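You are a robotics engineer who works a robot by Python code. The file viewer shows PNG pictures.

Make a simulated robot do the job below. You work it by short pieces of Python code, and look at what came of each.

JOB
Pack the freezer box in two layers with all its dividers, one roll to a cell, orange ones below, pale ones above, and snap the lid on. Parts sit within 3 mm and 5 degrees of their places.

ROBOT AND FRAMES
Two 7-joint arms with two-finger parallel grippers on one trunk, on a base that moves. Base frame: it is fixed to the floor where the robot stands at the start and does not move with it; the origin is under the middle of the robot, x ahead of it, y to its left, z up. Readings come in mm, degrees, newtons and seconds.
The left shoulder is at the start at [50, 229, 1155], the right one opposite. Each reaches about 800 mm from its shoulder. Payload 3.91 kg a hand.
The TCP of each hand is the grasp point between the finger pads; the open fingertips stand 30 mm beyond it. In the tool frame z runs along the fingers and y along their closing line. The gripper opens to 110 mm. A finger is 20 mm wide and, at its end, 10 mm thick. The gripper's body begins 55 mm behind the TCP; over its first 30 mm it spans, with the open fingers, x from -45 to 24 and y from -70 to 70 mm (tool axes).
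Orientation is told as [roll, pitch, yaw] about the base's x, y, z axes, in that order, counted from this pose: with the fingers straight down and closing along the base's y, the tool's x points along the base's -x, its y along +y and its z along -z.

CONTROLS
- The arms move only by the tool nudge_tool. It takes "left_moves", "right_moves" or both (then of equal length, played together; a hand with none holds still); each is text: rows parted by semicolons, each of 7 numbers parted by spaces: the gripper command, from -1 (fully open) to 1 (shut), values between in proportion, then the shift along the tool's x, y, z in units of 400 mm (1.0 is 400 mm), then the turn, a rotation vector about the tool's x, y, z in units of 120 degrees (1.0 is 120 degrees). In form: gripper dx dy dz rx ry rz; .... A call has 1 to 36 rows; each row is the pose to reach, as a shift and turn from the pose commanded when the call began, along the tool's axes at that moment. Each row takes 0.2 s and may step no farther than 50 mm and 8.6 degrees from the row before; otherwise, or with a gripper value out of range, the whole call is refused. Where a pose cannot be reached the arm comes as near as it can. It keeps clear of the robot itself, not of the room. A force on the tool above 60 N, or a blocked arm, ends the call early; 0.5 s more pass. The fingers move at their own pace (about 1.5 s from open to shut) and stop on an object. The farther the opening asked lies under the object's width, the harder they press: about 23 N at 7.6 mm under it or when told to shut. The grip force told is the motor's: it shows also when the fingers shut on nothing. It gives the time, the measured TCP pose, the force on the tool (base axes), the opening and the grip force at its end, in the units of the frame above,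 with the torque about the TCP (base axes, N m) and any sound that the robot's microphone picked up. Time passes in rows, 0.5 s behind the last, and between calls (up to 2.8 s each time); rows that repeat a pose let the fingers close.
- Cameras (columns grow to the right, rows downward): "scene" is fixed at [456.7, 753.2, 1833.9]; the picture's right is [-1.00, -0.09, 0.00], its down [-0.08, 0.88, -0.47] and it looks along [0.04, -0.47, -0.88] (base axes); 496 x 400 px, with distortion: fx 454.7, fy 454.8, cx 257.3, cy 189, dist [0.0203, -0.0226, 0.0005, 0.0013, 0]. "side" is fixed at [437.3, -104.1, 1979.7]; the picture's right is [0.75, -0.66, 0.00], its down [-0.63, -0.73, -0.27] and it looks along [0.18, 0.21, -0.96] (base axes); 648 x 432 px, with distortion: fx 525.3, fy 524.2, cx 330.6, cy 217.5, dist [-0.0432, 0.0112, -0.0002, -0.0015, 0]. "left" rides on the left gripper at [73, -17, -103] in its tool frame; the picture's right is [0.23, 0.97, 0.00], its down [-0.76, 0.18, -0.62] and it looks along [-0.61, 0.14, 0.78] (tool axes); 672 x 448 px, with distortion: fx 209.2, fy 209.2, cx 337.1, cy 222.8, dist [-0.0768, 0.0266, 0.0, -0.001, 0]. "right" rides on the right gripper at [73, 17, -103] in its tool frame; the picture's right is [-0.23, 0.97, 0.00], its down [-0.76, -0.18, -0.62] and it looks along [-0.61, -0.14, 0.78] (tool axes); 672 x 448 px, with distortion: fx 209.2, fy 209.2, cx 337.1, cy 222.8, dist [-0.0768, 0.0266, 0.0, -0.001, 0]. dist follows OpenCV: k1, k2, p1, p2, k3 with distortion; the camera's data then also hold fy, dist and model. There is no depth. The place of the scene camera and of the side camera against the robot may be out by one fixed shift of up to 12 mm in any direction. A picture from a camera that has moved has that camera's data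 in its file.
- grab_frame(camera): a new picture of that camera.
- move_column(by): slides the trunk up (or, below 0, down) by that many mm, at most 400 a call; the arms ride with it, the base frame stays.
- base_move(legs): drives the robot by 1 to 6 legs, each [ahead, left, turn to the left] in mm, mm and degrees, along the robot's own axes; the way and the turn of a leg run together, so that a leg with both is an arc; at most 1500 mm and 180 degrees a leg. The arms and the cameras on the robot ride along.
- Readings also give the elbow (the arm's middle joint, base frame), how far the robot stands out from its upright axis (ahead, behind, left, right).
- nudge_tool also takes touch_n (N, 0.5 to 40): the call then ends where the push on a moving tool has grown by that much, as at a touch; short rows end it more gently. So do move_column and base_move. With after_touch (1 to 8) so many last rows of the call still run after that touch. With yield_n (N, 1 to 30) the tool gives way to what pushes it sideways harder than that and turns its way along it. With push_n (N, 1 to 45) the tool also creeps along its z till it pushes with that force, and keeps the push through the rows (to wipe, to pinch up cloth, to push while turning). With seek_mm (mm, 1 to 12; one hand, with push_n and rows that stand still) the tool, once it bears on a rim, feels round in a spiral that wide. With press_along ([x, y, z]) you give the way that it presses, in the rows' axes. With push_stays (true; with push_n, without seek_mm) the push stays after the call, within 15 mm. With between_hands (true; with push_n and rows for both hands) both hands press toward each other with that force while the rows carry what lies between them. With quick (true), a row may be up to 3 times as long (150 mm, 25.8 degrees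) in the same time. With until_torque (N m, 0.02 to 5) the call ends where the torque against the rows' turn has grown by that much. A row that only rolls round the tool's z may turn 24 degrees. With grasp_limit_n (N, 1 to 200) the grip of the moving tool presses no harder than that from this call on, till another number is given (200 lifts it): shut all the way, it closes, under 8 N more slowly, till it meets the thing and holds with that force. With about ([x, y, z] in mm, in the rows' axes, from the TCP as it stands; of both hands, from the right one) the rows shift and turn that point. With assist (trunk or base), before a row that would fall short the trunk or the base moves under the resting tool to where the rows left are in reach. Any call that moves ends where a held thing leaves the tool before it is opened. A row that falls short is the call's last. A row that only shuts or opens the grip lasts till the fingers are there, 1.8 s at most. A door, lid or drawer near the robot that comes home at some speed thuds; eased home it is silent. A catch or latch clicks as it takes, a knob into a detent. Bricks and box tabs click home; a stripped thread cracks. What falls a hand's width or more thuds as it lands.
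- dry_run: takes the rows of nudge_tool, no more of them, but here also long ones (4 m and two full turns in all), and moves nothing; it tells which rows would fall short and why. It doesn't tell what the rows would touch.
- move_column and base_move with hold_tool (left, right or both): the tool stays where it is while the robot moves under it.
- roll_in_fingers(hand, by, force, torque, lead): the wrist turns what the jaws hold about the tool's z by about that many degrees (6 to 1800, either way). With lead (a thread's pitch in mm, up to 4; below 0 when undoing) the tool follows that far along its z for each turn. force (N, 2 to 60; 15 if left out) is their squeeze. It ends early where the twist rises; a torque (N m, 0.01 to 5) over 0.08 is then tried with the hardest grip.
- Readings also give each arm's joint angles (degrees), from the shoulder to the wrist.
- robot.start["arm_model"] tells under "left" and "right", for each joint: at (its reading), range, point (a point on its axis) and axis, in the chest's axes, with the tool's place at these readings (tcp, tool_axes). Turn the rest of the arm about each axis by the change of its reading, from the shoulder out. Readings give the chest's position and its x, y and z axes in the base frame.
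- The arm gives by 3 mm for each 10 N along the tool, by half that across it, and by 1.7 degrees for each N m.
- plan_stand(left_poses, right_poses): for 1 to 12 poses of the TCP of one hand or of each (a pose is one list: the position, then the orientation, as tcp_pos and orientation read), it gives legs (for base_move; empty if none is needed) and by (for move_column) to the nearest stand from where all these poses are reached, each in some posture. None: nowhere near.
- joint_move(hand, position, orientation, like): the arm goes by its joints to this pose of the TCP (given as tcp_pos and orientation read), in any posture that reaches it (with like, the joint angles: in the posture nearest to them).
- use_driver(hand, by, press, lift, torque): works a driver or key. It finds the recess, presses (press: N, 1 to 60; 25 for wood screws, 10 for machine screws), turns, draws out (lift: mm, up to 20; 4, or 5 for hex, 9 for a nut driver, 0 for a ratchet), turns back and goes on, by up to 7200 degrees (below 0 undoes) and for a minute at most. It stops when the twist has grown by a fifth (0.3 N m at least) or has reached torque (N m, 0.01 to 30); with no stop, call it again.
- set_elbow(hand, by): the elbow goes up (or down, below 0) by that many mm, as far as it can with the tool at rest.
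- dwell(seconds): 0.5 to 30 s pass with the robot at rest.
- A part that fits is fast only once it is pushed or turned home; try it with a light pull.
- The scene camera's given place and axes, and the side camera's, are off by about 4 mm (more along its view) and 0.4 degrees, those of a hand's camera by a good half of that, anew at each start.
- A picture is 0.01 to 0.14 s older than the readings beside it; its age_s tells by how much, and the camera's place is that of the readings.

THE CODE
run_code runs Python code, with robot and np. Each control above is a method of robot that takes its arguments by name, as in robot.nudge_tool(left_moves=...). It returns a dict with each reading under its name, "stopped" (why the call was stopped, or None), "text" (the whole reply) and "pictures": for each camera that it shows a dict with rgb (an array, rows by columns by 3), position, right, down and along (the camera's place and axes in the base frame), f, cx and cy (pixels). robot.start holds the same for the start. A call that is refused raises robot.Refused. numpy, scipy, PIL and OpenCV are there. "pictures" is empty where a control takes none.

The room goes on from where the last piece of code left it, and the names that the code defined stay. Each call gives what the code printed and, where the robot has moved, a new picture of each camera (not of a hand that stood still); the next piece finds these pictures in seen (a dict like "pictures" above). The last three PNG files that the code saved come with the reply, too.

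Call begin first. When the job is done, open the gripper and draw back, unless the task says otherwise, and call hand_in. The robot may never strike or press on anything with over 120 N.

Request:
begin()

```text
The code runs in /workdir/runs/start0.
time: 0.0
left_tcp_pos: [306.2, 328.5, 1117.9]
left_orientation: [-0.1, 0.1, 0.1]
left_force: [0.0, -0.5, -0.3]
left_wrist_torque: [0.01, -0.01, 0.0]
left_width: 110.2
left_grip_force: 0.2
left_joint angles: [0.3, 113.2, 21.1, 125.5, 121.1, -92.6, 40.6]
left_elbow: [67.1, 508.6, 1283.4]
right_tcp_pos: [353.3, -2.1, 1164.8]
right_orientation: [-0.2, -0.1, 0.0]
right_force: [-0.2, 0.0, -0.7]
right_wrist_torque: [0.01, 0.01, 0.02]
right_width: 109.9
right_grip_force: 0.1
right_joint angles: [100.9, 11.3, -64.3, 98.8, -73.8, 115.2, -86.3]
right_elbow: [350.0, -272.9, 1220.5]
trunk travel left (down, up): [-375.0, 128.0]
robot x, y, heading: [-1.1, 3.9, 0.1]
stands out: [414.0, 295.0, 584.0, 332.0]
chest position: [0.1, 0.4, 1154.5]
chest axes: [[1.0, 0.0, 0.0], [0.0, 1.0, 0.0], [0.0, 0.0, 1.0]]
at 0 s; pictures: scene, right, left, side
```

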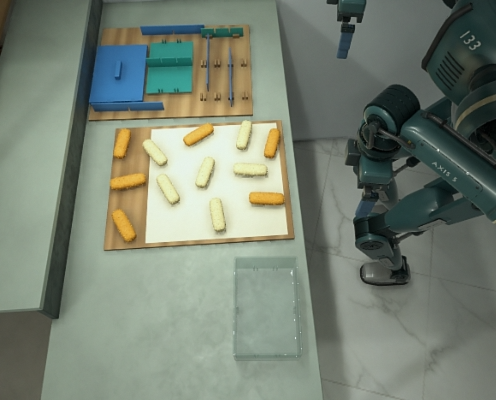

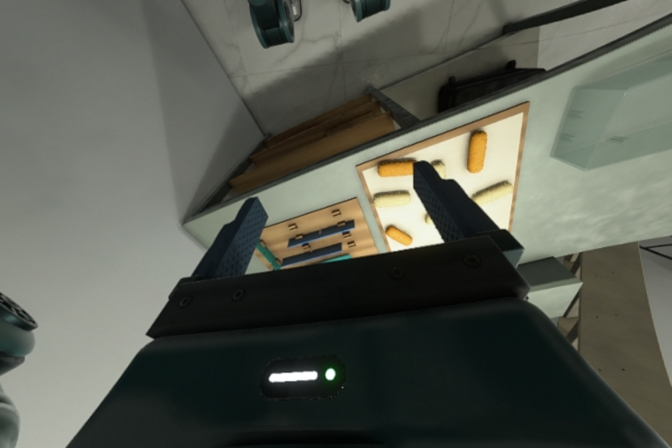

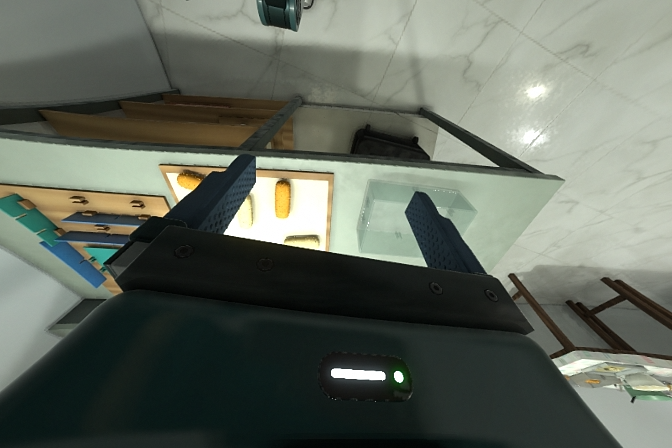

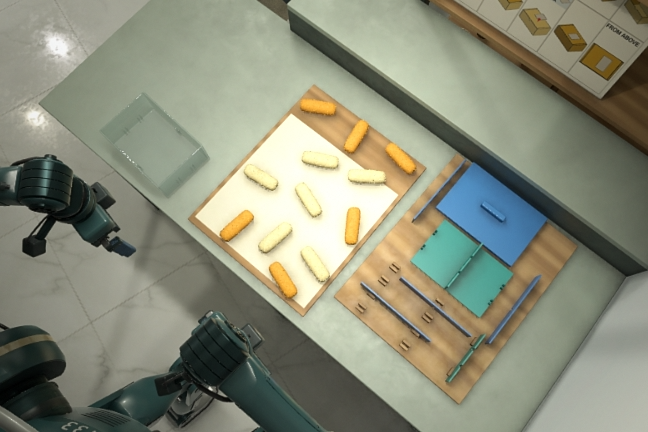

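```python
import numpy as np, cv2
from PIL import Image
print(robot.start.keys())
P=robot.start['pictures']
for k,v in P.items():
    print(k,{a:(b if a!='rgb' else b.shape) for a,b in v.items()})
def crop(pic,x0,y0,x1,y1,s,name):
    im=pic['rgb'][y0:y1,x0:x1]
    im=cv2.resize(im,None,fx=s,fy=s,interpolation=cv2.INTER_CUBIC)
    Image.fromarray(im).save(name)
crop(P['side'],320,130,600,420,4,'a.png')
crop(P['side'],430,0,648,130,5,'b.png')
crop(P['scene'],70,10,270,130,6,'c.png')
print(robot.start['arm_model'])
print(robot.start['text'])
```

```text
dict_keys(['stopped', 'text', 'time', 'left_tcp_pos', 'left_orientation', 'left_force', 'left_wrist_torque', 'left_width', 'left_grip_force', 'left_joint angles', 'left_elbow', 'right_tcp_pos', 'right_orientation', 'right_force', 'right_wrist_torque', 'right_width', 'right_grip_force', 'right_joint angles', 'right_elbow', 'trunk travel left (down, up)', 'robot x, y, heading', 'stands out', 'chest position', 'chest axes', 'pictures', 'arm_model'])
scene {'position': array([ 456.7,  753.2, 1833.9]), 'right': array([-0.9956, -0.0936,  0.    ]), 'down': array([-0.0825,  0.8771, -0.4732]), 'along': array([ 0.0443, -0.4711, -0.881 ]), 'f': 454.7, 'cx': 257.3, 'cy': 189.0, 'fy': 454.8, 'dist': array([ 0.0203, -0.0226,  0.0005,  0.0013,  0.    ]), 'model': 'radial', 'age_s': 0.032, 'rgb': (400, 496, 3)}
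right {'position': array([ 280.5,   17.9, 1267. ]), 'right': array([ 0.2276,  0.9737, -0.0021]), 'down': array([ 0.7616, -0.1766,  0.6236]), 'along': array([ 0.6068, -0.1435, -0.7818]), 'f': 209.2, 'cx': 337.1, 'cy': 222.8, 'fy': 209.2, 'dist': array([-0.0768,  0.0266,  0.    , -0.001 ,  0.    ]), 'model': 'radial', 'age_s': 0.02, 'rgb': (448, 672, 3)}
left {'position': array([ 232. ,  312.3, 1221.4]), 'right': array([-2.274e-01,  9.738e-01, -1.000e-04]), 'down': array([0.7615, 0.1779, 0.6233]), 'along': array([ 0.607 ,  0.1416, -0.7819]), 'f': 209.2, 'cx': 337.1, 'cy': 222.8, 'fy': 209.2, 'dist': array([-0.0768,  0.0266,  0.    , -0.001 ,  0.    ]), 'model': 'radial', 'age_s': 0.032, 'rgb': (448, 672, 3)}
side {'position': array([ 437.3, -104.1, 1979.7]), 'right': array([ 0.7547, -0.656 ,  0.    ]), 'down': array([-0.631 , -0.726 , -0.2734]), 'along': array([ 0.1794,  0.2063, -0.9619]), 'f': 525.3, 'cx': 330.6, 'cy': 217.5, 'fy': 524.2, 'dist': array([-0.0432,  0.0112, -0.0002, -0.0015,  0.    ]), 'model': 'radial', 'age_s': 0.039, 'rgb': (432, 648, 3)}
{'left': {'at': [0.34, 113.21, 21.12, 125.5, 121.11, -92.57, 40.6], 'range': [[-66.0, 170.0], [-23.0, 147.0], [-147.0, 147.0], [2.0, 144.0], [-164.0, 164.0], [-115.0, 115.0], [-172.0, 172.0]], 'point': [[50.0, 164.6, 0.0], [50.0, 229.0, 0.0], [49.8, 314.5, 36.6], [67.9, 511.1, 128.9], [151.5, 462.0, 143.6], [306.4, 329.6, 152.8], [306.4, 329.6, 97.8]], 'axis': [[0.0, -1.0, 0.0], [1.0, 0.0, 0.0059], [0.0023, -0.9191, -0.3941], [0.3654, 0.3676, -0.8552], [-0.7591, 0.6494, -0.0453], [-0.65, -0.7599, -0.0001], [-0.0004, 0.0002, 1.0]], 'slides': [False, False, False, False, False, False, False], 'tcp': [306.5, 329.5, -37.2], 'tool_axes': [[-1.0, -0.0009, -0.0004], [-0.0009, 1.0, -0.0002], [0.0004, -0.0002, -1.0]]}, 'right': {'at':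 [100.87, 11.25, -64.31, 98.81, -73.77, 115.16, -86.34], 'range': [[-66.0, 170.0], [-23.0, 147.0], [-147.0, 147.0], [2.0, 144.0], [-164.0, 164.0], [-115.0, 115.0], [-172.0, 172.0]], 'point': [[50.0, -164.6, 0.0], [50.0, -229.0, 0.0], [139.6, -247.1, 17.2], [350.4, -271.8, 66.5], [364.2, -186.2, 112.4], [352.4, -2.0, 199.1], [352.4, -2.0, 144.1]], 'axis': [[0.0, -1.0, 0.0], [0.1886, 0.0, -0.9821], [0.9632, -0.1951, 0.185], [-0.253, -0.4252, 0.869], [-0.0577, 0.9033, 0.4252], [-0.998, -0.0637, -0.0001], [0.0001, 0.0, -1.0]], 'slides': [False, False, False, False, False, False, False], 'tcp': [352.4, -2.0, 9.1], 'tool_axes': [[-1.0, 0.0001, -0.0001], [0.0001, 1.0, 0.0], [0.0001, 0.0, -1.0]]}}
time: 0.0
left_tcp_pos: [306.2, 328.5, 1117.9]
left_orientation: [-0.1, 0.1, 0.1]
left_force: [0.0, -0.5, -0.3]
left_wrist_torque: [0.01, -0.01, 0.0]
left_width: 110.2
left_grip_force: 0.2
left_joint angles: [0.3, 113.2, 21.1, 125.5, 121.1, -92.6, 40.6]
left_elbow: [67.1, 508.6, 1283.4]
right_tcp_pos: [353.3, -2.1, 1164.8]
right_orientation: [-0.2, -0.1, 0.0]
right_force: [-0.2, 0.0, -0.7]
right_wrist_torque: [0.01, 0.01, 0.02]
right_width: 109.9
right_grip_force: 0.1
right_joint angles: [100.9, 11.3, -64.3, 98.8, -73.8, 115.2, -86.3]
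right_elbow: [350.0, -272.9, 1220.5]
trunk travel left (down, up): [-375.0, 128.0]
robot x, y, heading: [-1.1, 3.9, 0.1]
stands out: [414.0, 295.0, 584.0, 332.0]
chest position: [0.1, 0.4, 1154.5]
chest axes: [[1.0, 0.0, 0.0], [0.0, 1.0, 0.0], [0.0, 0.0, 1.0]]
at 0 s; pictures: a.png, b.png, c.png
```

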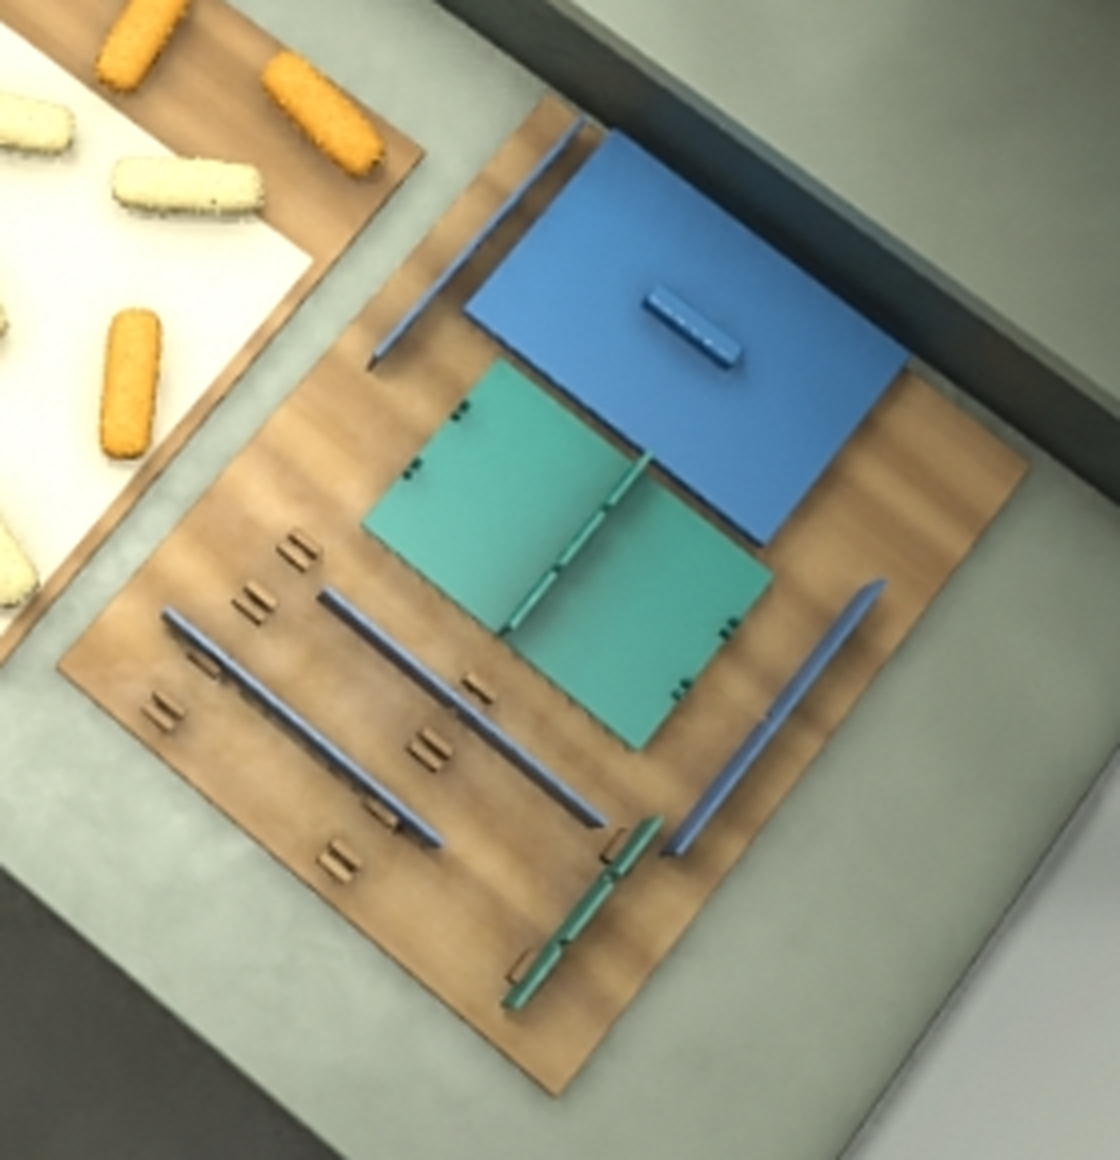

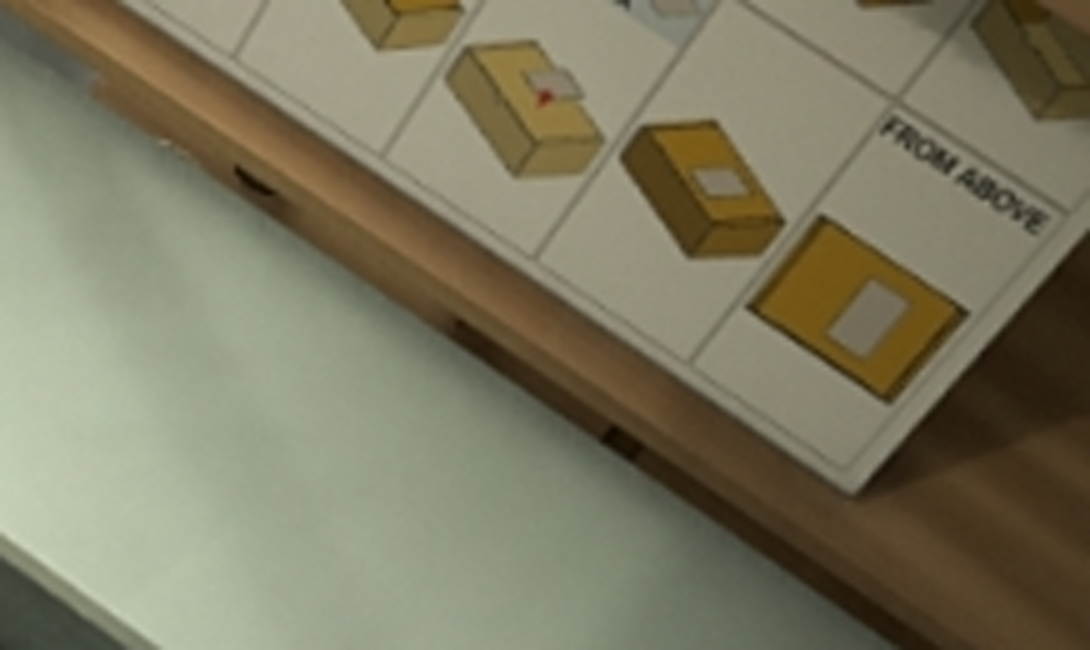

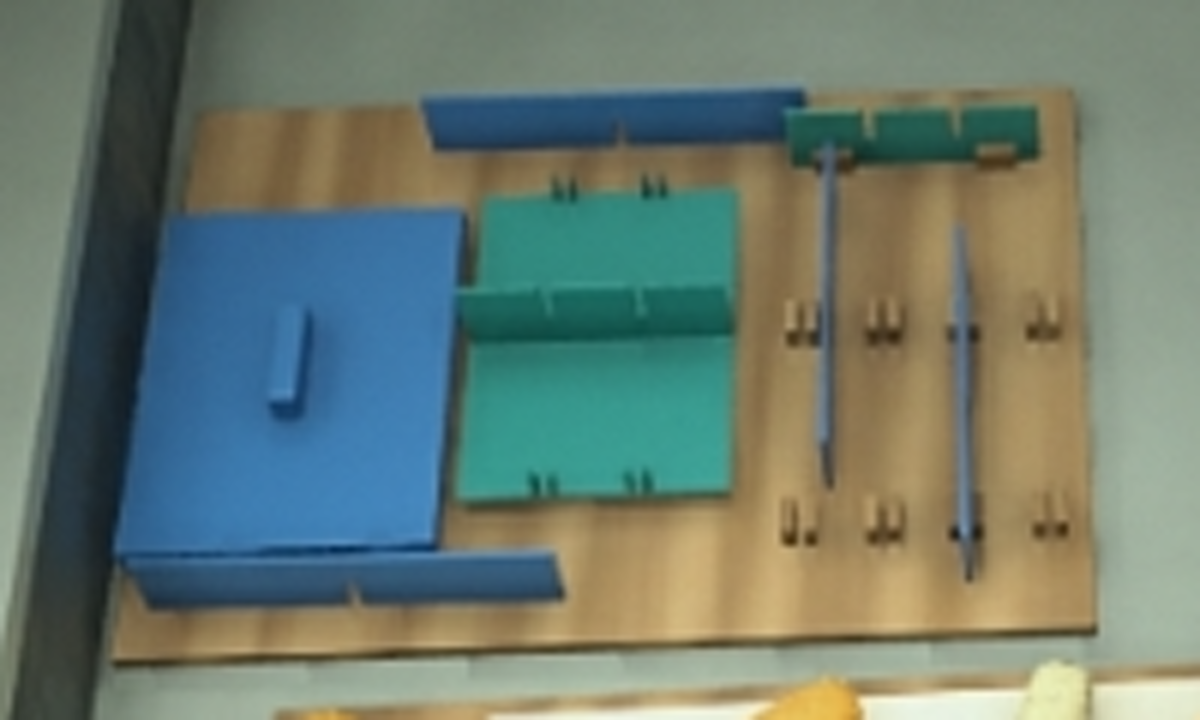

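```python
from scipy.spatial.transform import Rotation as Rot
import json, pickle
def Kof(p): return np.array([[p['f'],0,p['cx']],[0,p.get('fy',p['f']),p['cy']],[0,0,1.]])
def Rc(p):
    R=np.array([p['right'],p['down'],p['along']],float)
    u,s,vt=np.linalg.svd(R); return u@vt
def ray(p,uv):
    n=cv2.undistortPointsIter(np.array([[uv]],float),Kof(p),np.array(p['dist'],float),None,None,(3,100,1e-9))[0,0]
    d=Rc(p).T@np.array([n[0],n[1],1.]); return np.array(p['position'],float),d/np.linalg.norm(d)
def onz(p,uv,z):
    o,d=ray(p,uv); return o+d*(z-o[2])/d[2]
def proj(p,X):
    X=np.atleast_2d(np.array(X,float)); c=(X-p['position'])@Rc(p).T
    uv,_=cv2.projectPoints(c,np.zeros(3),np.zeros(3),Kof(p),np.array(p['dist'],float)); return uv[:,0]
def tri(obs):
    A=np.zeros((3,3));b=np.zeros(3);rs=[]
    for p,uv in obs:
        o,d=ray(p,uv);M=np.eye(3)-np.outer(d,d);A+=M;b+=M@o;rs.append((o,M))
    X=np.linalg.solve(A,b); return X,[round(float(np.linalg.norm(M@(X-o))),2) for o,M in rs]
np.set_printoptions(precision=1,suppress=True,linewidth=200)
S0=P['scene'];D0=P['side']
def A(u,v): return (320+(u+.5)/4-.5,130+(v+.5)/4-.5)
def C(u,v): return (70+(u+.5)/6-.5,10+(v+.5)/6-.5)
for n,a,c in [('board near-left',(57,665),(1097,632)),('board near-right',(557,1097),(1074,88)),('board far-right',(1030,465),(203,110)),('board far-left',(548,97),(112,660)),
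  ('lid nl',(465,310),(440,545)),('lid nr',(760,546),(464,210)),('lid fr',(908,355),(175,214)),('lid fl',(612,130),(116,552)),
  ('floor nl',(362,525),(730,495)),('floor nr',(637,749),(738,190)),('floor fr',(773,577),(485,197)),('floor fl',(500,360),(457,500)),
  ('blueL a',(372,360),(556,550)),('blueL b',(583,120),(125,560)),('blueR a',(680,850),(805,90)),('blueR b',(885,580),(422,100)),
  ('green a',(515,1007),(1038,108)),('green b',(660,818),(785,110)),('blue1 l',(166,610),(970,535)),('blue1 r',(441,845),(960,228)),('blue2 l',(322,592),(825,440)),('blue2 r',(604,826),(830,145))]:
    print(n,*tri([(D0,A(*a)),(S0,C(*c))]))
crop(P['side'],90,80,230,210,7,'a.png')
crop(P['scene'],220,245,320,375,7,'b.png')
crop(P['left'],340,160,500,280,6,'c.png')
```

```text
board near-left [539.6   1.5 847.9] [1.07, 1.07]
board near-right [ 585.5 -333.6  853. ] [0.22, 0.22]
board far-right [1015.6 -270.3  858.9] [0.93, 0.93]
board far-left [971.7  62.1 852.6] [2.37, 2.37]
lid nl [835.6  -1.1 871.4] [0.18, 0.18]
lid nr [ 864.6 -201.1  873.1] [1.93, 1.93]
lid fr [1000.7 -181.   878. ] [0.69, 0.69]
lid fl [973.7  20.5 876. ] [2.13, 2.13]
floor nl [713.3 -51.  859.8] [1.17, 1.17]
floor nr [ 738.7 -234.3  866. ] [1.0, 1.0]
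floor fr [ 860.  -218.2  865.6] [1.42, 1.42]
floor fl [835.  -33.8 862.8] [1.88, 1.88]
blueL a [774.8  10.3 887.9] [3.07, 3.07]
blueL b [960.8  34.2 888.3] [3.15, 3.15]
blueR a [ 712.1 -282.5  886.9] [0.27, 0.27]
blueR b [ 894.8 -256.5  888. ] [0.86, 0.86]
green a [ 596.3 -282.2  885.5] [1.08, 1.08]
green b [ 716.8 -263.9  890.4] [1.6, 1.6]
blue1 l [597.9 -17.7 885.2] [0.7, 0.7]
blue1 r [ 623.9 -200.   885.3] [1.58, 1.58]
blue2 l [667.6 -64.5 886.1] [2.39, 2.39]
blue2 r [ 693.3 -248.5  885. ] [1.35, 1.35]
at 0 s; pictures: a.png, b.png, c.png
```

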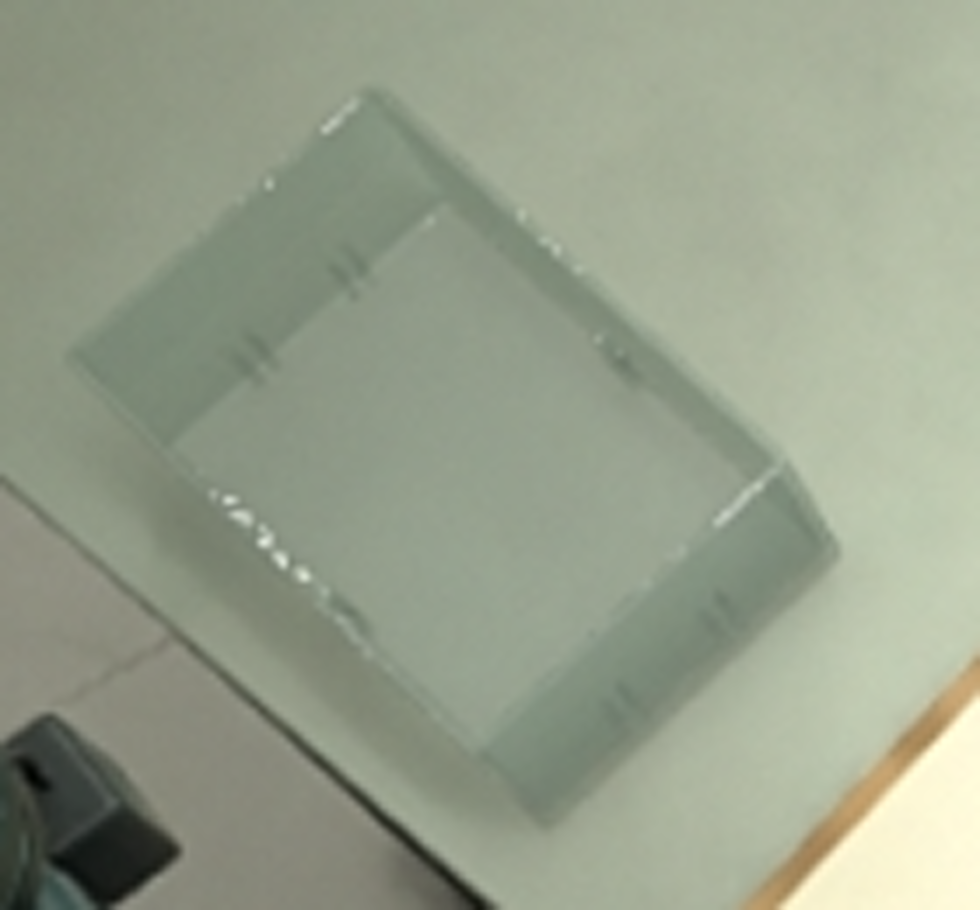

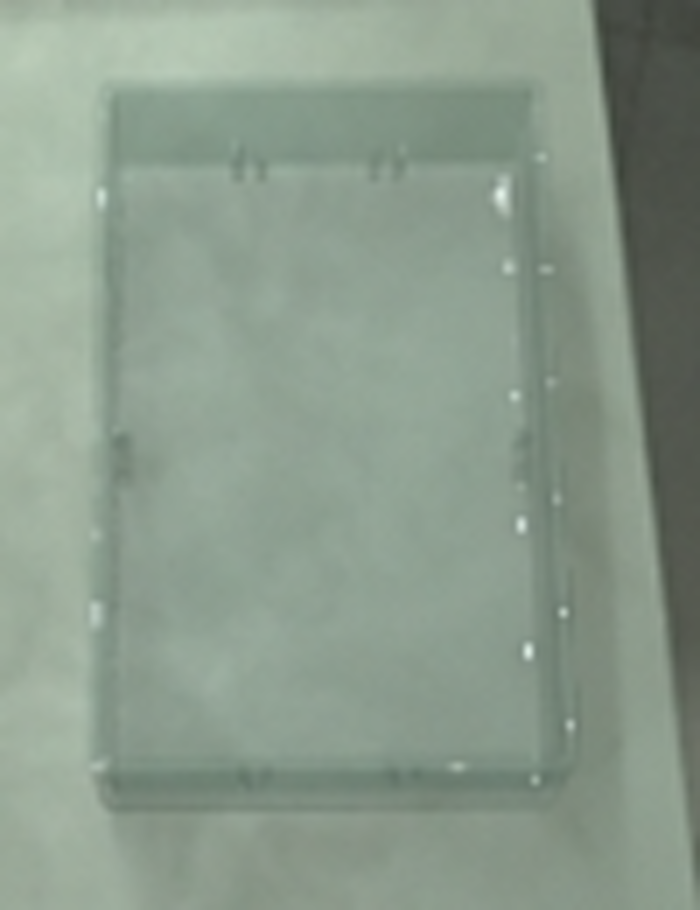

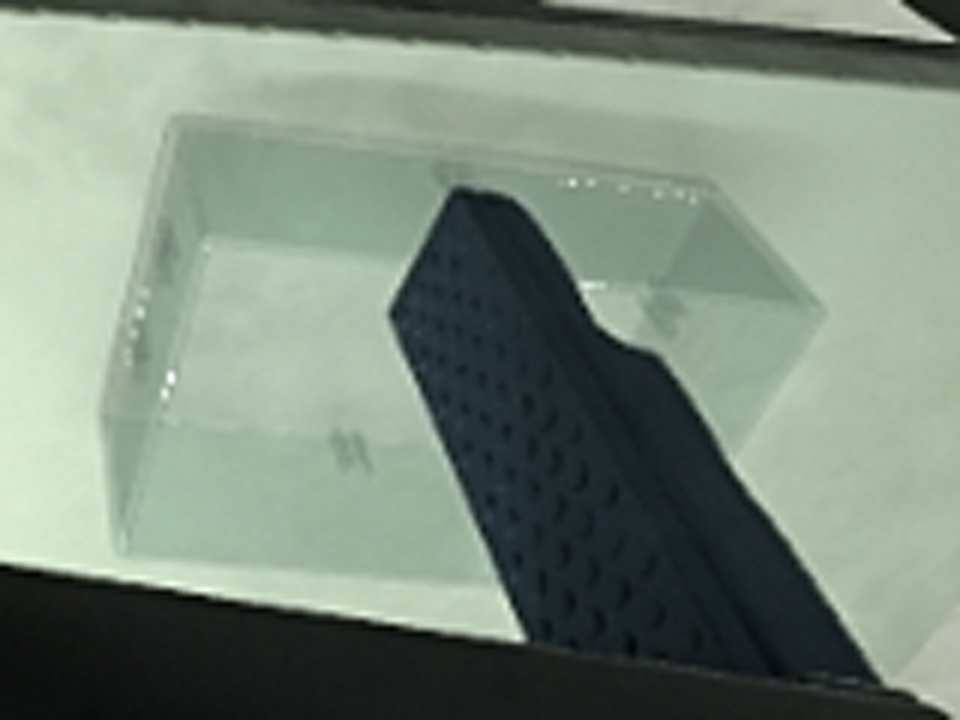

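```python
def A2(u,v): return (90+(u+.5)/7-.5,80+(v+.5)/7-.5)
def C2(u,v): return (220+(u+.5)/7-.5,245+(v+.5)/7-.5)
for n,a,c in [('top near-left',(68,352),(575,768)),('top far-left',(372,86),(92,768)),('top far-right',(785,458),(100,85)),('top near-right',(480,758),(545,85)),('bot far-right',(840,548),(115,160)),('bot near-right',(545,828),(522,160))]:
    print(n,*tri([(D0,A2(*a)),(S0,C2(*c))]))
for n,a,c in [('o1',(317,106),(124,225)),('o2',(356,136),(128,181)),('o3',(401,158),(122,142)),('o4',(353,225),(198,134)),('o5',(283,279),(272,142)),('o6',(237,226),(266,199)),
 ('p1',(320,159),(168,189)),('p2',(366,176),(154,152)),('p3',(308,199),(205,172)),('p4',(261,177),(217,214)),('p5',(275,238),(251,170)),('p6',(315,263),(244,135))]:
    print(n,*tri([(D0,a),(S0,c)]))
for uv in [(41,103),(150,197),(300,325),(420,430),(150,0),(290,25),(625,275)]:
    print(uv,onz(D0,uv,845))
print('ledge',tri([(D0,(289,3)),(S0,(42,310))]))
print(robot.plan_stand(right_poses=[[918,-90,890,0,0,8]]))
print(robot.plan_stand(left_poses=[[918,-90,890,0,0,8]]))
```

```text
top near-left [382.9 612.2 920.5] [2.3, 2.3]
top far-left [512.  624.9 922.1] [3.8, 3.8]
top far-right [533.4 431.7 922.7] [3.11, 3.11]
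top near-right [401.4 416.7 916.3] [1.59, 1.59]
bot far-right [533.  430.6 849.9] [2.1, 2.1]
bot near-right [402.1 417.2 846.7] [2.87, 2.87]
o1 [800.6 360.4 869.9] [1.79, 1.79]
o2 [819.1 244.  867.4] [1.6, 1.6]
o3 [859.  135.3 870.4] [1.56, 1.56]
o4 [671.9  89.6 866.1] [1.07, 1.07]
o5 [479.6  97.8 868.2] [1.07, 1.07]
o6 [479.9 257.1 859. ] [2.47, 2.47]
p1 [719.2 255.6 865.5] [1.15, 1.15]
p2 [771.7 155.9 867.7] [2.77, 2.77]
p3 [636.7 200.3 865.8] [1.51, 1.51]
p4 [591.4 310.2 864.5] [2.15, 2.15]
p5 [524.8 180.6 860.2] [1.43, 1.43]
p6 [553.8  80.1 864.1] [0.8, 0.8]
(41, 103) [308.9 818.1 845. ]
(150, 197) [370.2 446.  845. ]
(300, 325) [443.7   2.2 845. ]
(420, 430) [ 491.3 -319.1  845. ]
(150, 0) [681.1 884.8 845. ]
(290, 25) [903.7 588.1 845. ]
(625, 275) [1053.5 -387.9  845. ]
ledge (array([899.8, 579.8, 936.4]), [3.25, 3.25])
{'stopped': None, 'text': 'legs: [[150.0, -150.0, 0.0], [0.0, 0.0, 60.0]]\nby: 0.0', 'legs': [[150.0, -150.0, 0.0], [0.0, 0.0, 60.0]], 'by': 0.0, 'pictures': {}}
{'stopped': None, 'text': 'legs: [[150.0, -150.0, 0.0], [0.0, 0.0, -60.0]]\nby: 0.0', 'legs': [[150.0, -150.0, 0.0], [0.0, 0.0, -60.0]], 'by': 0.0, 'pictures': {}}
at 0 s; pictures: scene, side
```

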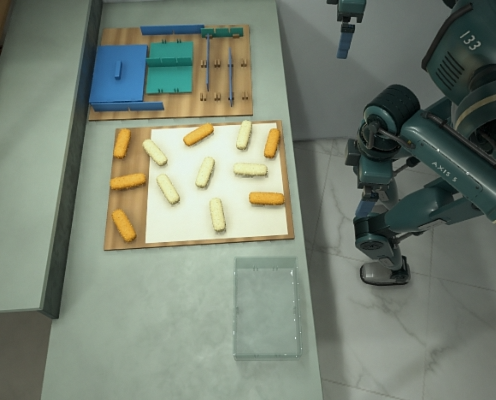

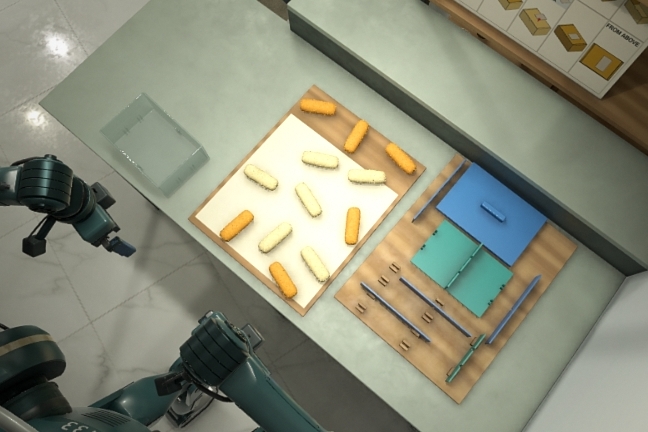

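```python
R0=np.diag([-1.,1,-1])
def Rt(ori): return Rot.from_euler('xyz',ori,degrees=True).as_matrix()@R0
def ori_of(R): return Rot.from_matrix(R@R0).as_euler('xyz',degrees=True)
ST=dict(robot.start)
GR={'left':-1.,'right':-1.}
CMD={'left':None,'right':None}
def upd(r):
    for k,v in r.items():
        if k!='pictures': ST[k]=v
    return r
def meas(h): return np.array(ST[h+'_tcp_pos'],float),Rt(ST[h+'_orientation'])
def cur(h):
    return CMD[h] if CMD[h] is not None else meas(h)
def gw(w): return float(np.clip(1-2*w/110.,-1,1))
def rows_for(h,poses,grips,base=None):
    p0,Rr=base if base is not None else cur(h)
    out=[]
    for (p,R),g in zip(poses,grips):
        d=Rr.T@(p-p0)/400; rv=Rot.from_matrix(Rr.T@R).as_rotvec(degrees=True)/120
        out.append(' '.join('%.6f'%x for x in [g,*d,*rv]))
    return '; '.join(out)
def interp(p0,Ra,p1,Rb,step,astep,ease=True):
    rv=Rot.from_matrix(Ra.T@Rb).as_rotvec(degrees=True)
    n=max(np.linalg.norm(p1-p0)/step,np.linalg.norm(rv)/astep,1e-6)
    if ease and n>1.5:
        m=int(np.ceil(n))+2
        w=np.ones(m); w[0]=w[-1]=0.35
        if m>4: w[1]=w[-2]=0.75
        s=np.cumsum(w)/w.sum()
    else:
        m=int(np.ceil(n)); s=np.arange(1,m+1)/m
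    return [(p0+(p1-p0)*t,Ra@Rot.from_rotvec(rv*t,degrees=True).as_matrix()) for t in s]
def show(h,r=None):
    print(h,'t',ST['time'],'pos',ST[h+'_tcp_pos'],'ori',ST[h+'_orientation'],'F',ST[h+'_force'],'T',ST[h+'_wrist_torque'],'w',ST[h+'_width'],'gf',ST[h+'_grip_force'],'stop',ST.get('stopped'),('sound: '+str(r.get('sound')) if r and r.get('sound') else ''))
def goto(h,pos=None,ori=None,w=None,step=35,astep=7,hold=0,quiet=False,via=(),**kw):
    p0,Ra=cur(h)
    if w is not None: GR[h]=gw(w)
    poses=[];pa,Rp=p0,Ra
    for pp,oo in list(via)+[(pos,ori)]:
        p1=pa if pp is None else np.array(pp,float)
        Rb=Rp if oo is None else (Rt(oo) if np.shape(oo)==(3,) else np.array(oo))
        poses+=interp(pa,Rp,p1,Rb,step,astep,ease='touch_n' not in kw); pa,Rp=p1,Rb
    poses+=[poses[-1]]*hold
    while poses:
        ch,poses=poses[:36],poses[36:]
        r=upd(robot.nudge_tool(**{h+'_moves':rows_for(h,ch,[GR[h]]*len(ch))},**kw))
        if r['stopped'] or 'push_n' in kw or 'yield_n' in kw:
            CMD[h]=None
            if r['stopped']: break
        else:
            CMD[h]=ch[-1]
            if np.linalg.norm(meas(h)[0]-ch[-1][0])>8:
                print('FELL SHORT',ch[-1][0],meas(h)[0]); print(r['text']); CMD[h]=None; break
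    if not quiet: show(h,r)
    return r
def grab(c): 
    r=robot.grab_frame(camera=c); return r['pictures'][c]
def dry(h,pos,ori):
    p0,Ra=cur(h)
    return robot.dry_run(**{h+'_moves':rows_for(h,[(np.array(pos,float),Rt(ori))],[GR[h]])})['text']
print(onz(S0,(295,141),0),onz(S0,(350,137),0),onz(D0,(528,432),845))
print(dry('left',[440,520,1040],[0,0,6]))
r=goto('left',[440,520,1040],[0,0,6],via=[([400,480,1118],[0,0,6])])
print(r['text'])
```

```text
[ 391.6 -507.7    0. ] [ 126.5 -556.     0. ] [ 654.1 -468.5  845. ]
every row is in reach
left t 3.1 pos [442.5, 521.0, 1040.3] ori [0.0, -0.3, 5.9] F [-0.2, -0.1, -0.1] T [0.0, -0.04, -0.01] w 110.2 gf 0.0 stop None 
time: 3.1
left_tcp_pos: [442.5, 521.0, 1040.3]
left_orientation: [0.0, -0.3, 5.9]
left_force: [-0.2, -0.1, -0.1]
left_wrist_torque: [0.0, -0.04, -0.01]
left_width: 110.2
left_grip_force: 0.0
left_joint angles: [-31.7, 116.7, 20.7, 80.0, 114.7, -80.9, 5.9]
left_elbow: [142.8, 501.3, 1267.7]
right_tcp_pos: [353.3, -2.0, 1164.9]
right_orientation: [-0.2, -0.1, 0.0]
right_force: [-0.4, -0.3, 0.4]
right_wrist_torque: [0.02, -0.01, -0.02]
right_width: 109.9
right_grip_force: 0.1
right_joint angles: [100.9, 11.2, -64.3, 98.8, -73.8, 115.2, -86.3]
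right_elbow: [350.0, -272.9, 1220.5]
left joints allow a turn about the tool's z of: [180.0, -190.0]
trunk travel left (down, up): [-375.0, 128.0]
robot x, y, heading: [-1.1, 3.9, 0.1]
stands out: [487.0, 295.0, 592.0, 332.0]
chest position: [-0.0, 0.4, 1154.5]
chest axes: [[1.0, 0.0, 0.0001], [0.0, 1.0, 0.0], [-0.0001, 0.0, 1.0]]
at 3 s; pictures: scene, left, side
```

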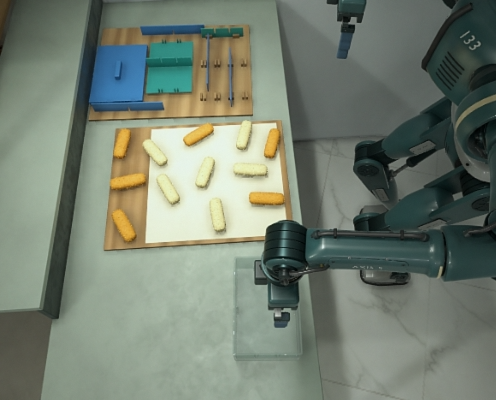

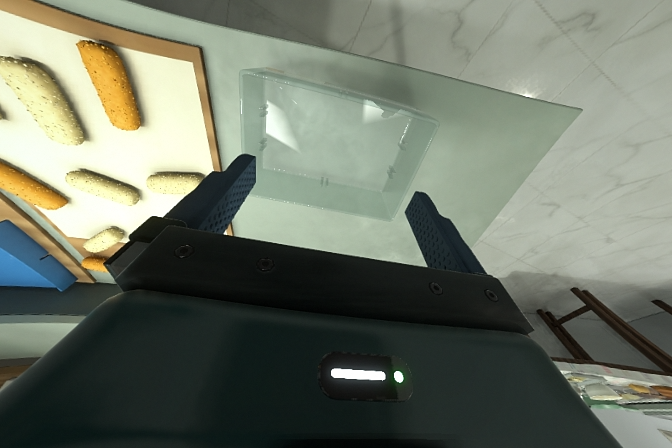

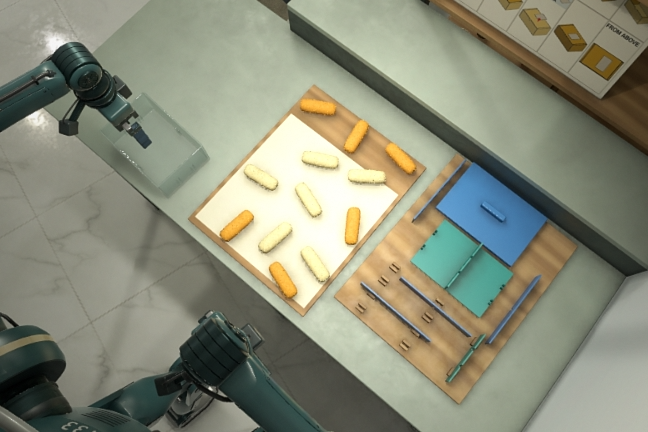

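```python
def ortho(p,c,z,half=(80,120),s=5,yaw=0,grid=10,gain=None,name=None):
    # picture: up = +x', left = +y'
    ca,sa=np.cos(np.radians(yaw)),np.sin(np.radians(yaw))
    H=int(2*half[0]*s);W=int(2*half[1]*s)
    a=half[0]-(np.arange(H)+.5)/s; b=half[1]-(np.arange(W)+.5)/s
    aa,bb=np.meshgrid(a,b,indexing='ij')
    X=np.stack([c[0]+aa*ca-bb*sa,c[1]+aa*sa+bb*ca,np.full_like(aa,z)],-1)
    im=sample(p,X)
    if gain:
        g=im.astype(float); lo,hi=np.percentile(g,gain[0]),np.percentile(g,gain[1]); im=np.clip((g-lo)/(hi-lo)*255,0,255).astype(np.uint8)
    im=np.ascontiguousarray(im)
    if grid:
        for t in np.arange(-(half[0]//grid)*grid,half[0]+1,grid):
            y=int(round((half[0]-t)*s)); cv2.line(im,(0,y),(8,y),(255,0,0),1); cv2.putText(im,str(int(t)),(10,y+4),0,0.35,(255,0,0),1)
            for t2 in np.arange(-(half[1]//grid)*grid,half[1]+1,grid):
                x=int(round((half[1]-t2)*s)); cv2.circle(im,(x,y),1 if (t and t2) else 2,(255,0,0),-1)
        for t in np.arange(-(half[1]//grid)*grid,half[1]+1,grid):
            x=int(round((half[1]-t)*s)); cv2.line(im,(x,0),(x,8),(255,0,0),1); cv2.putText(im,str(int(t)),(x-10,20),0,0.35,(255,0,0),1)
    if name: Image.fromarray(im).save(name)
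    return im
def fproj(p,X):
    c=(X-p['position'])@Rc(p).T
    zc=np.maximum(c[...,2],1e-3); x=c[...,0]/zc;y=c[...,1]/zc;k1,k2,p1,p2,k3=p['dist'];r2=x*x+y*y
    f=1+k1*r2+k2*r2*r2+k3*r2**3
    xd=x*f+2*p1*x*y+p2*(r2+2*x*x); yd=y*f+p1*(r2+2*y*y)+2*p2*x*y
    return np.stack([p['f']*xd+p['cx'],p.get('fy',p['f'])*yd+p['cy']],-1)
def sample(p,X,img=None):
    uv=np.clip(fproj(p,X),-5000,5000).astype(np.float32)
    return cv2.remap(p['rgb'] if img is None else img,uv[...,0],uv[...,1],cv2.INTER_CUBIC)
def grabn(c,n=3):
    ps=[grab(c) for _ in range(n)]
    p=dict(ps[-1]); p['rgb']=np.round(np.mean([q['rgb'].astype(float) for q in ps],0)).astype(np.uint8); return p
V={}
V['b0']=grabn('left')
goto('left',[480,530,985],[0,0,6])
V['b1']=grabn('left')
crop(V['b1'],160,0,560,260,3,'a.png')
ortho(V['b1'],(457,521),920,yaw=6,name='b.png',gain=(3,99))
ortho(V['b0'],(457,521),920,yaw=6,name='c.png',gain=(3,99));
```

```text
left t 4.3 pos [480.5, 531.1, 983.4] ori [0.0, -0.2, 5.9] F [0.8, -0.1, -0.5] T [0.0, 0.0, 0.01] w 110.2 gf 0.1 stop None
at 4 s; pictures: scene, left, side, a.png, b.png, c.png
```

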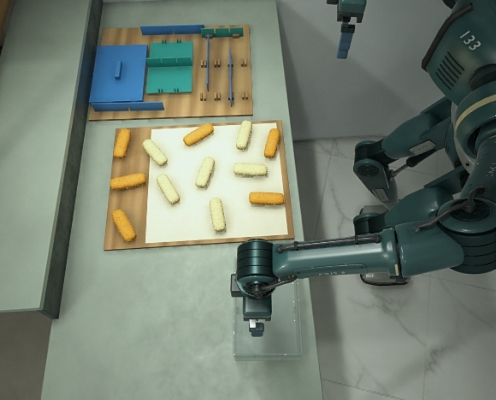

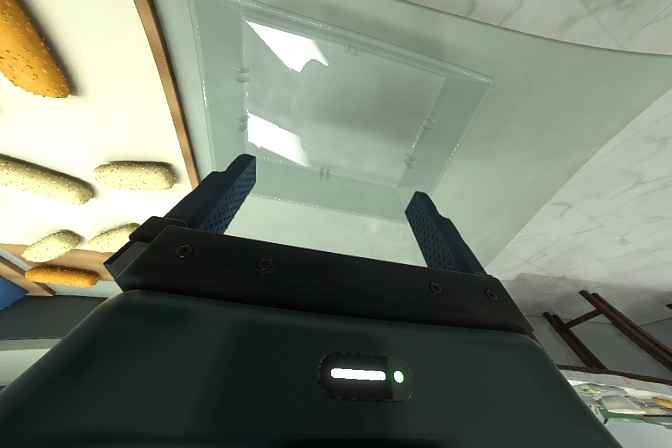

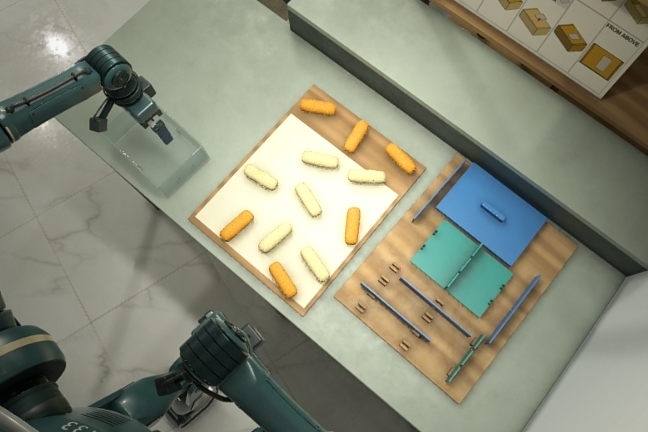

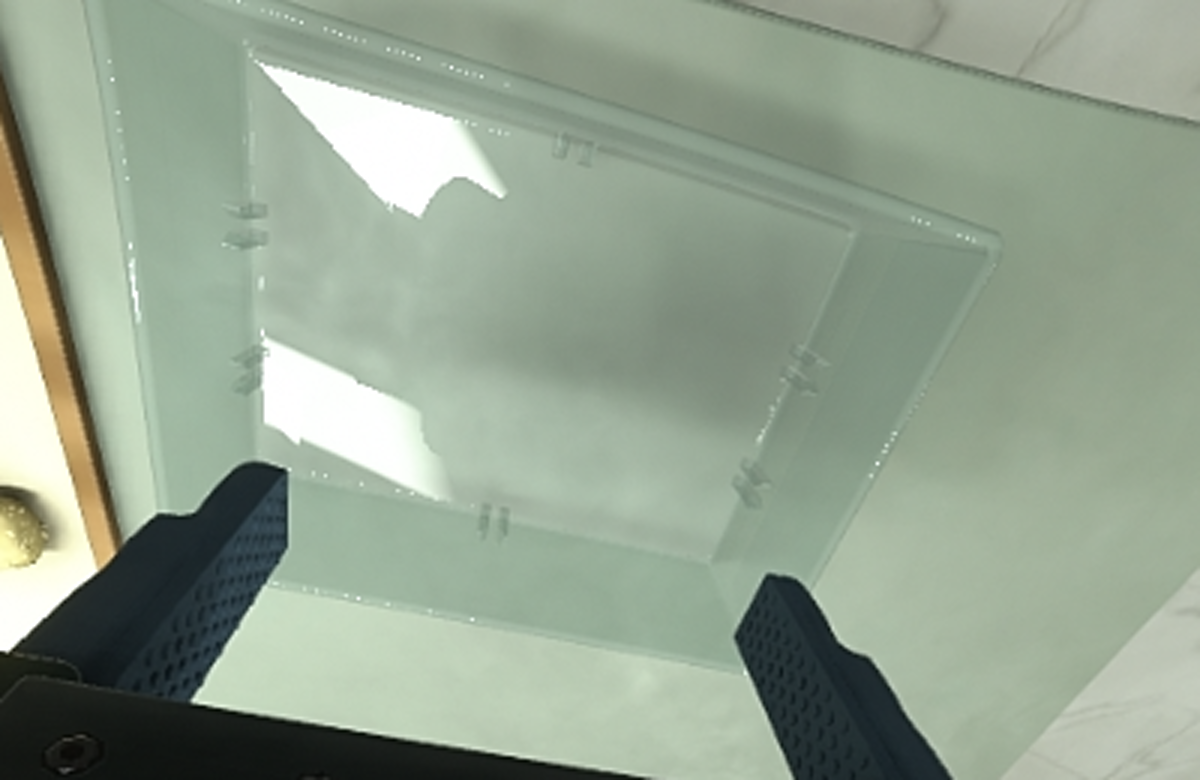

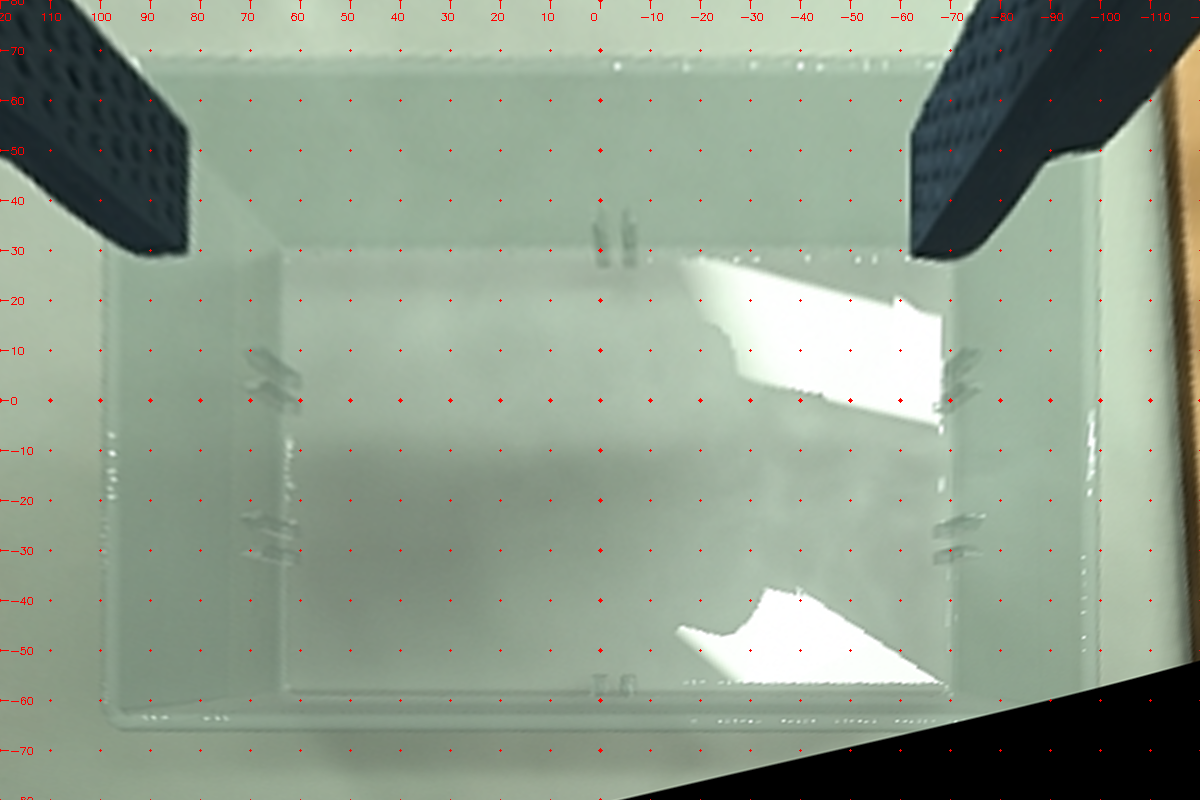

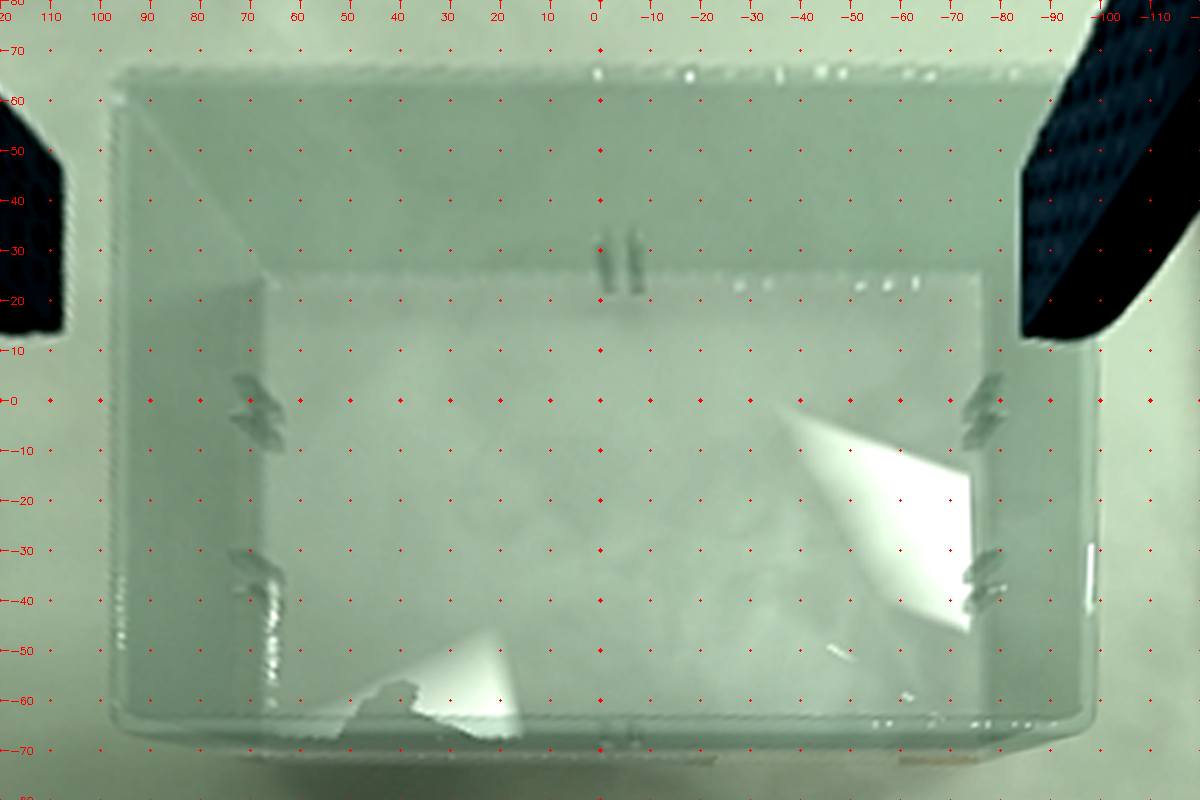

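```python
print('toe',onz(S0,(360,273),40),'heel',onz(S0,(410,273),40))
for n,ps in [('green',[[655,-273,900,0,0,98]]),('green2',[[655,-273,900,0,0,-82]]),('blueR',[[780,-273,900,0,0,98]]),('blueL',[[845,20,900,0,0,98]]),('blue1',[[610,-90,900,0,0,98]]),('floor',[[787,-134,900,0,0,8]]),('lid',[[918,-90,900,0,0,98]]),('o3',[[859,135,890,0,0,8]]),('box',[[457,521,900,0,0,6]]),('box+blue1',[[457,521,900,0,0,96],[610,-90,900,0,0,98]])]:
    print(n,'R',robot.plan_stand(right_poses=ps)['text'].replace('\n',' '),'| L',robot.plan_stand(left_poses=ps)['text'].replace('\n',' '))
crop(P['left'],0,0,672,200,2,'a.png')
crop(P['right'],160,0,600,220,3,'b.png')
crop(seen['scene'],330,100,496,320,4,'c.png')
```

```text
toe [ 95.1 140.6  40. ] heel [-106.4  121.2   40. ]
green R legs: [[75.0, 0.0, 0.0], [0.0, 0.0, 15.0]] by: 0.0 | L legs: [[150.0, -225.0, 0.0], [0.0, 0.0, -15.0]] by: 0.0
green2 R legs: [[75.0, 0.0, 0.0], [0.0, 0.0, 15.0]] by: 0.0 | L legs: [[150.0, -225.0, 0.0], [0.0, 0.0, -15.0]] by: 0.0
blueR R legs: [[150.0, -150.0, 0.0], [0.0, 0.0, 30.0]] by: 0.0 | L legs: [[150.0, -150.0, 0.0], [0.0, 0.0, -60.0]] by: 0.0
blueL R legs: [[150.0, -150.0, 0.0], [0.0, 0.0, 90.0]] by: 0.0 | L legs: [[150.0, -150.0, 0.0], [0.0, 0.0, -60.0]] by: 0.0
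blue1 R legs: [[75.0, 75.0, 0.0]] by: 0.0 | L legs: [[75.0, -75.0, 0.0], [0.0, 0.0, -15.0]] by: 0.0
floor R legs: [[75.0, -75.0, 0.0], [0.0, 0.0, 60.0]] by: 0.0 | L legs: [[150.0, -225.0, 0.0], [0.0, 0.0, -30.0]] by: 0.0
lid R legs: [[150.0, -150.0, 0.0], [0.0, 0.0, 60.0]] by: 0.0 | L legs: [[150.0, -150.0, 0.0], [0.0, 0.0, -60.0]] by: 0.0
o3 R legs: [[150.0, -150.0, 0.0], [0.0, 0.0, 90.0]] by: 0.0 | L legs: [[150.0, -150.0, 0.0], [0.0, 0.0, -60.0]] by: 0.0
box R legs: [[75.0, 450.0, 0.0]] by: 0.0 | L legs: [[75.0, 0.0, 0.0]] by: 0.0
box+blue1 R legs: [[75.0, 300.0, 0.0], [0.0, 0.0, 30.0]] by: 0.0 | L legs: [[75.0, -75.0, 0.0], [0.0, 0.0, -15.0]] by: 0.0
at 4 s; pictures: scene, side, a.png, b.png, c.png
```

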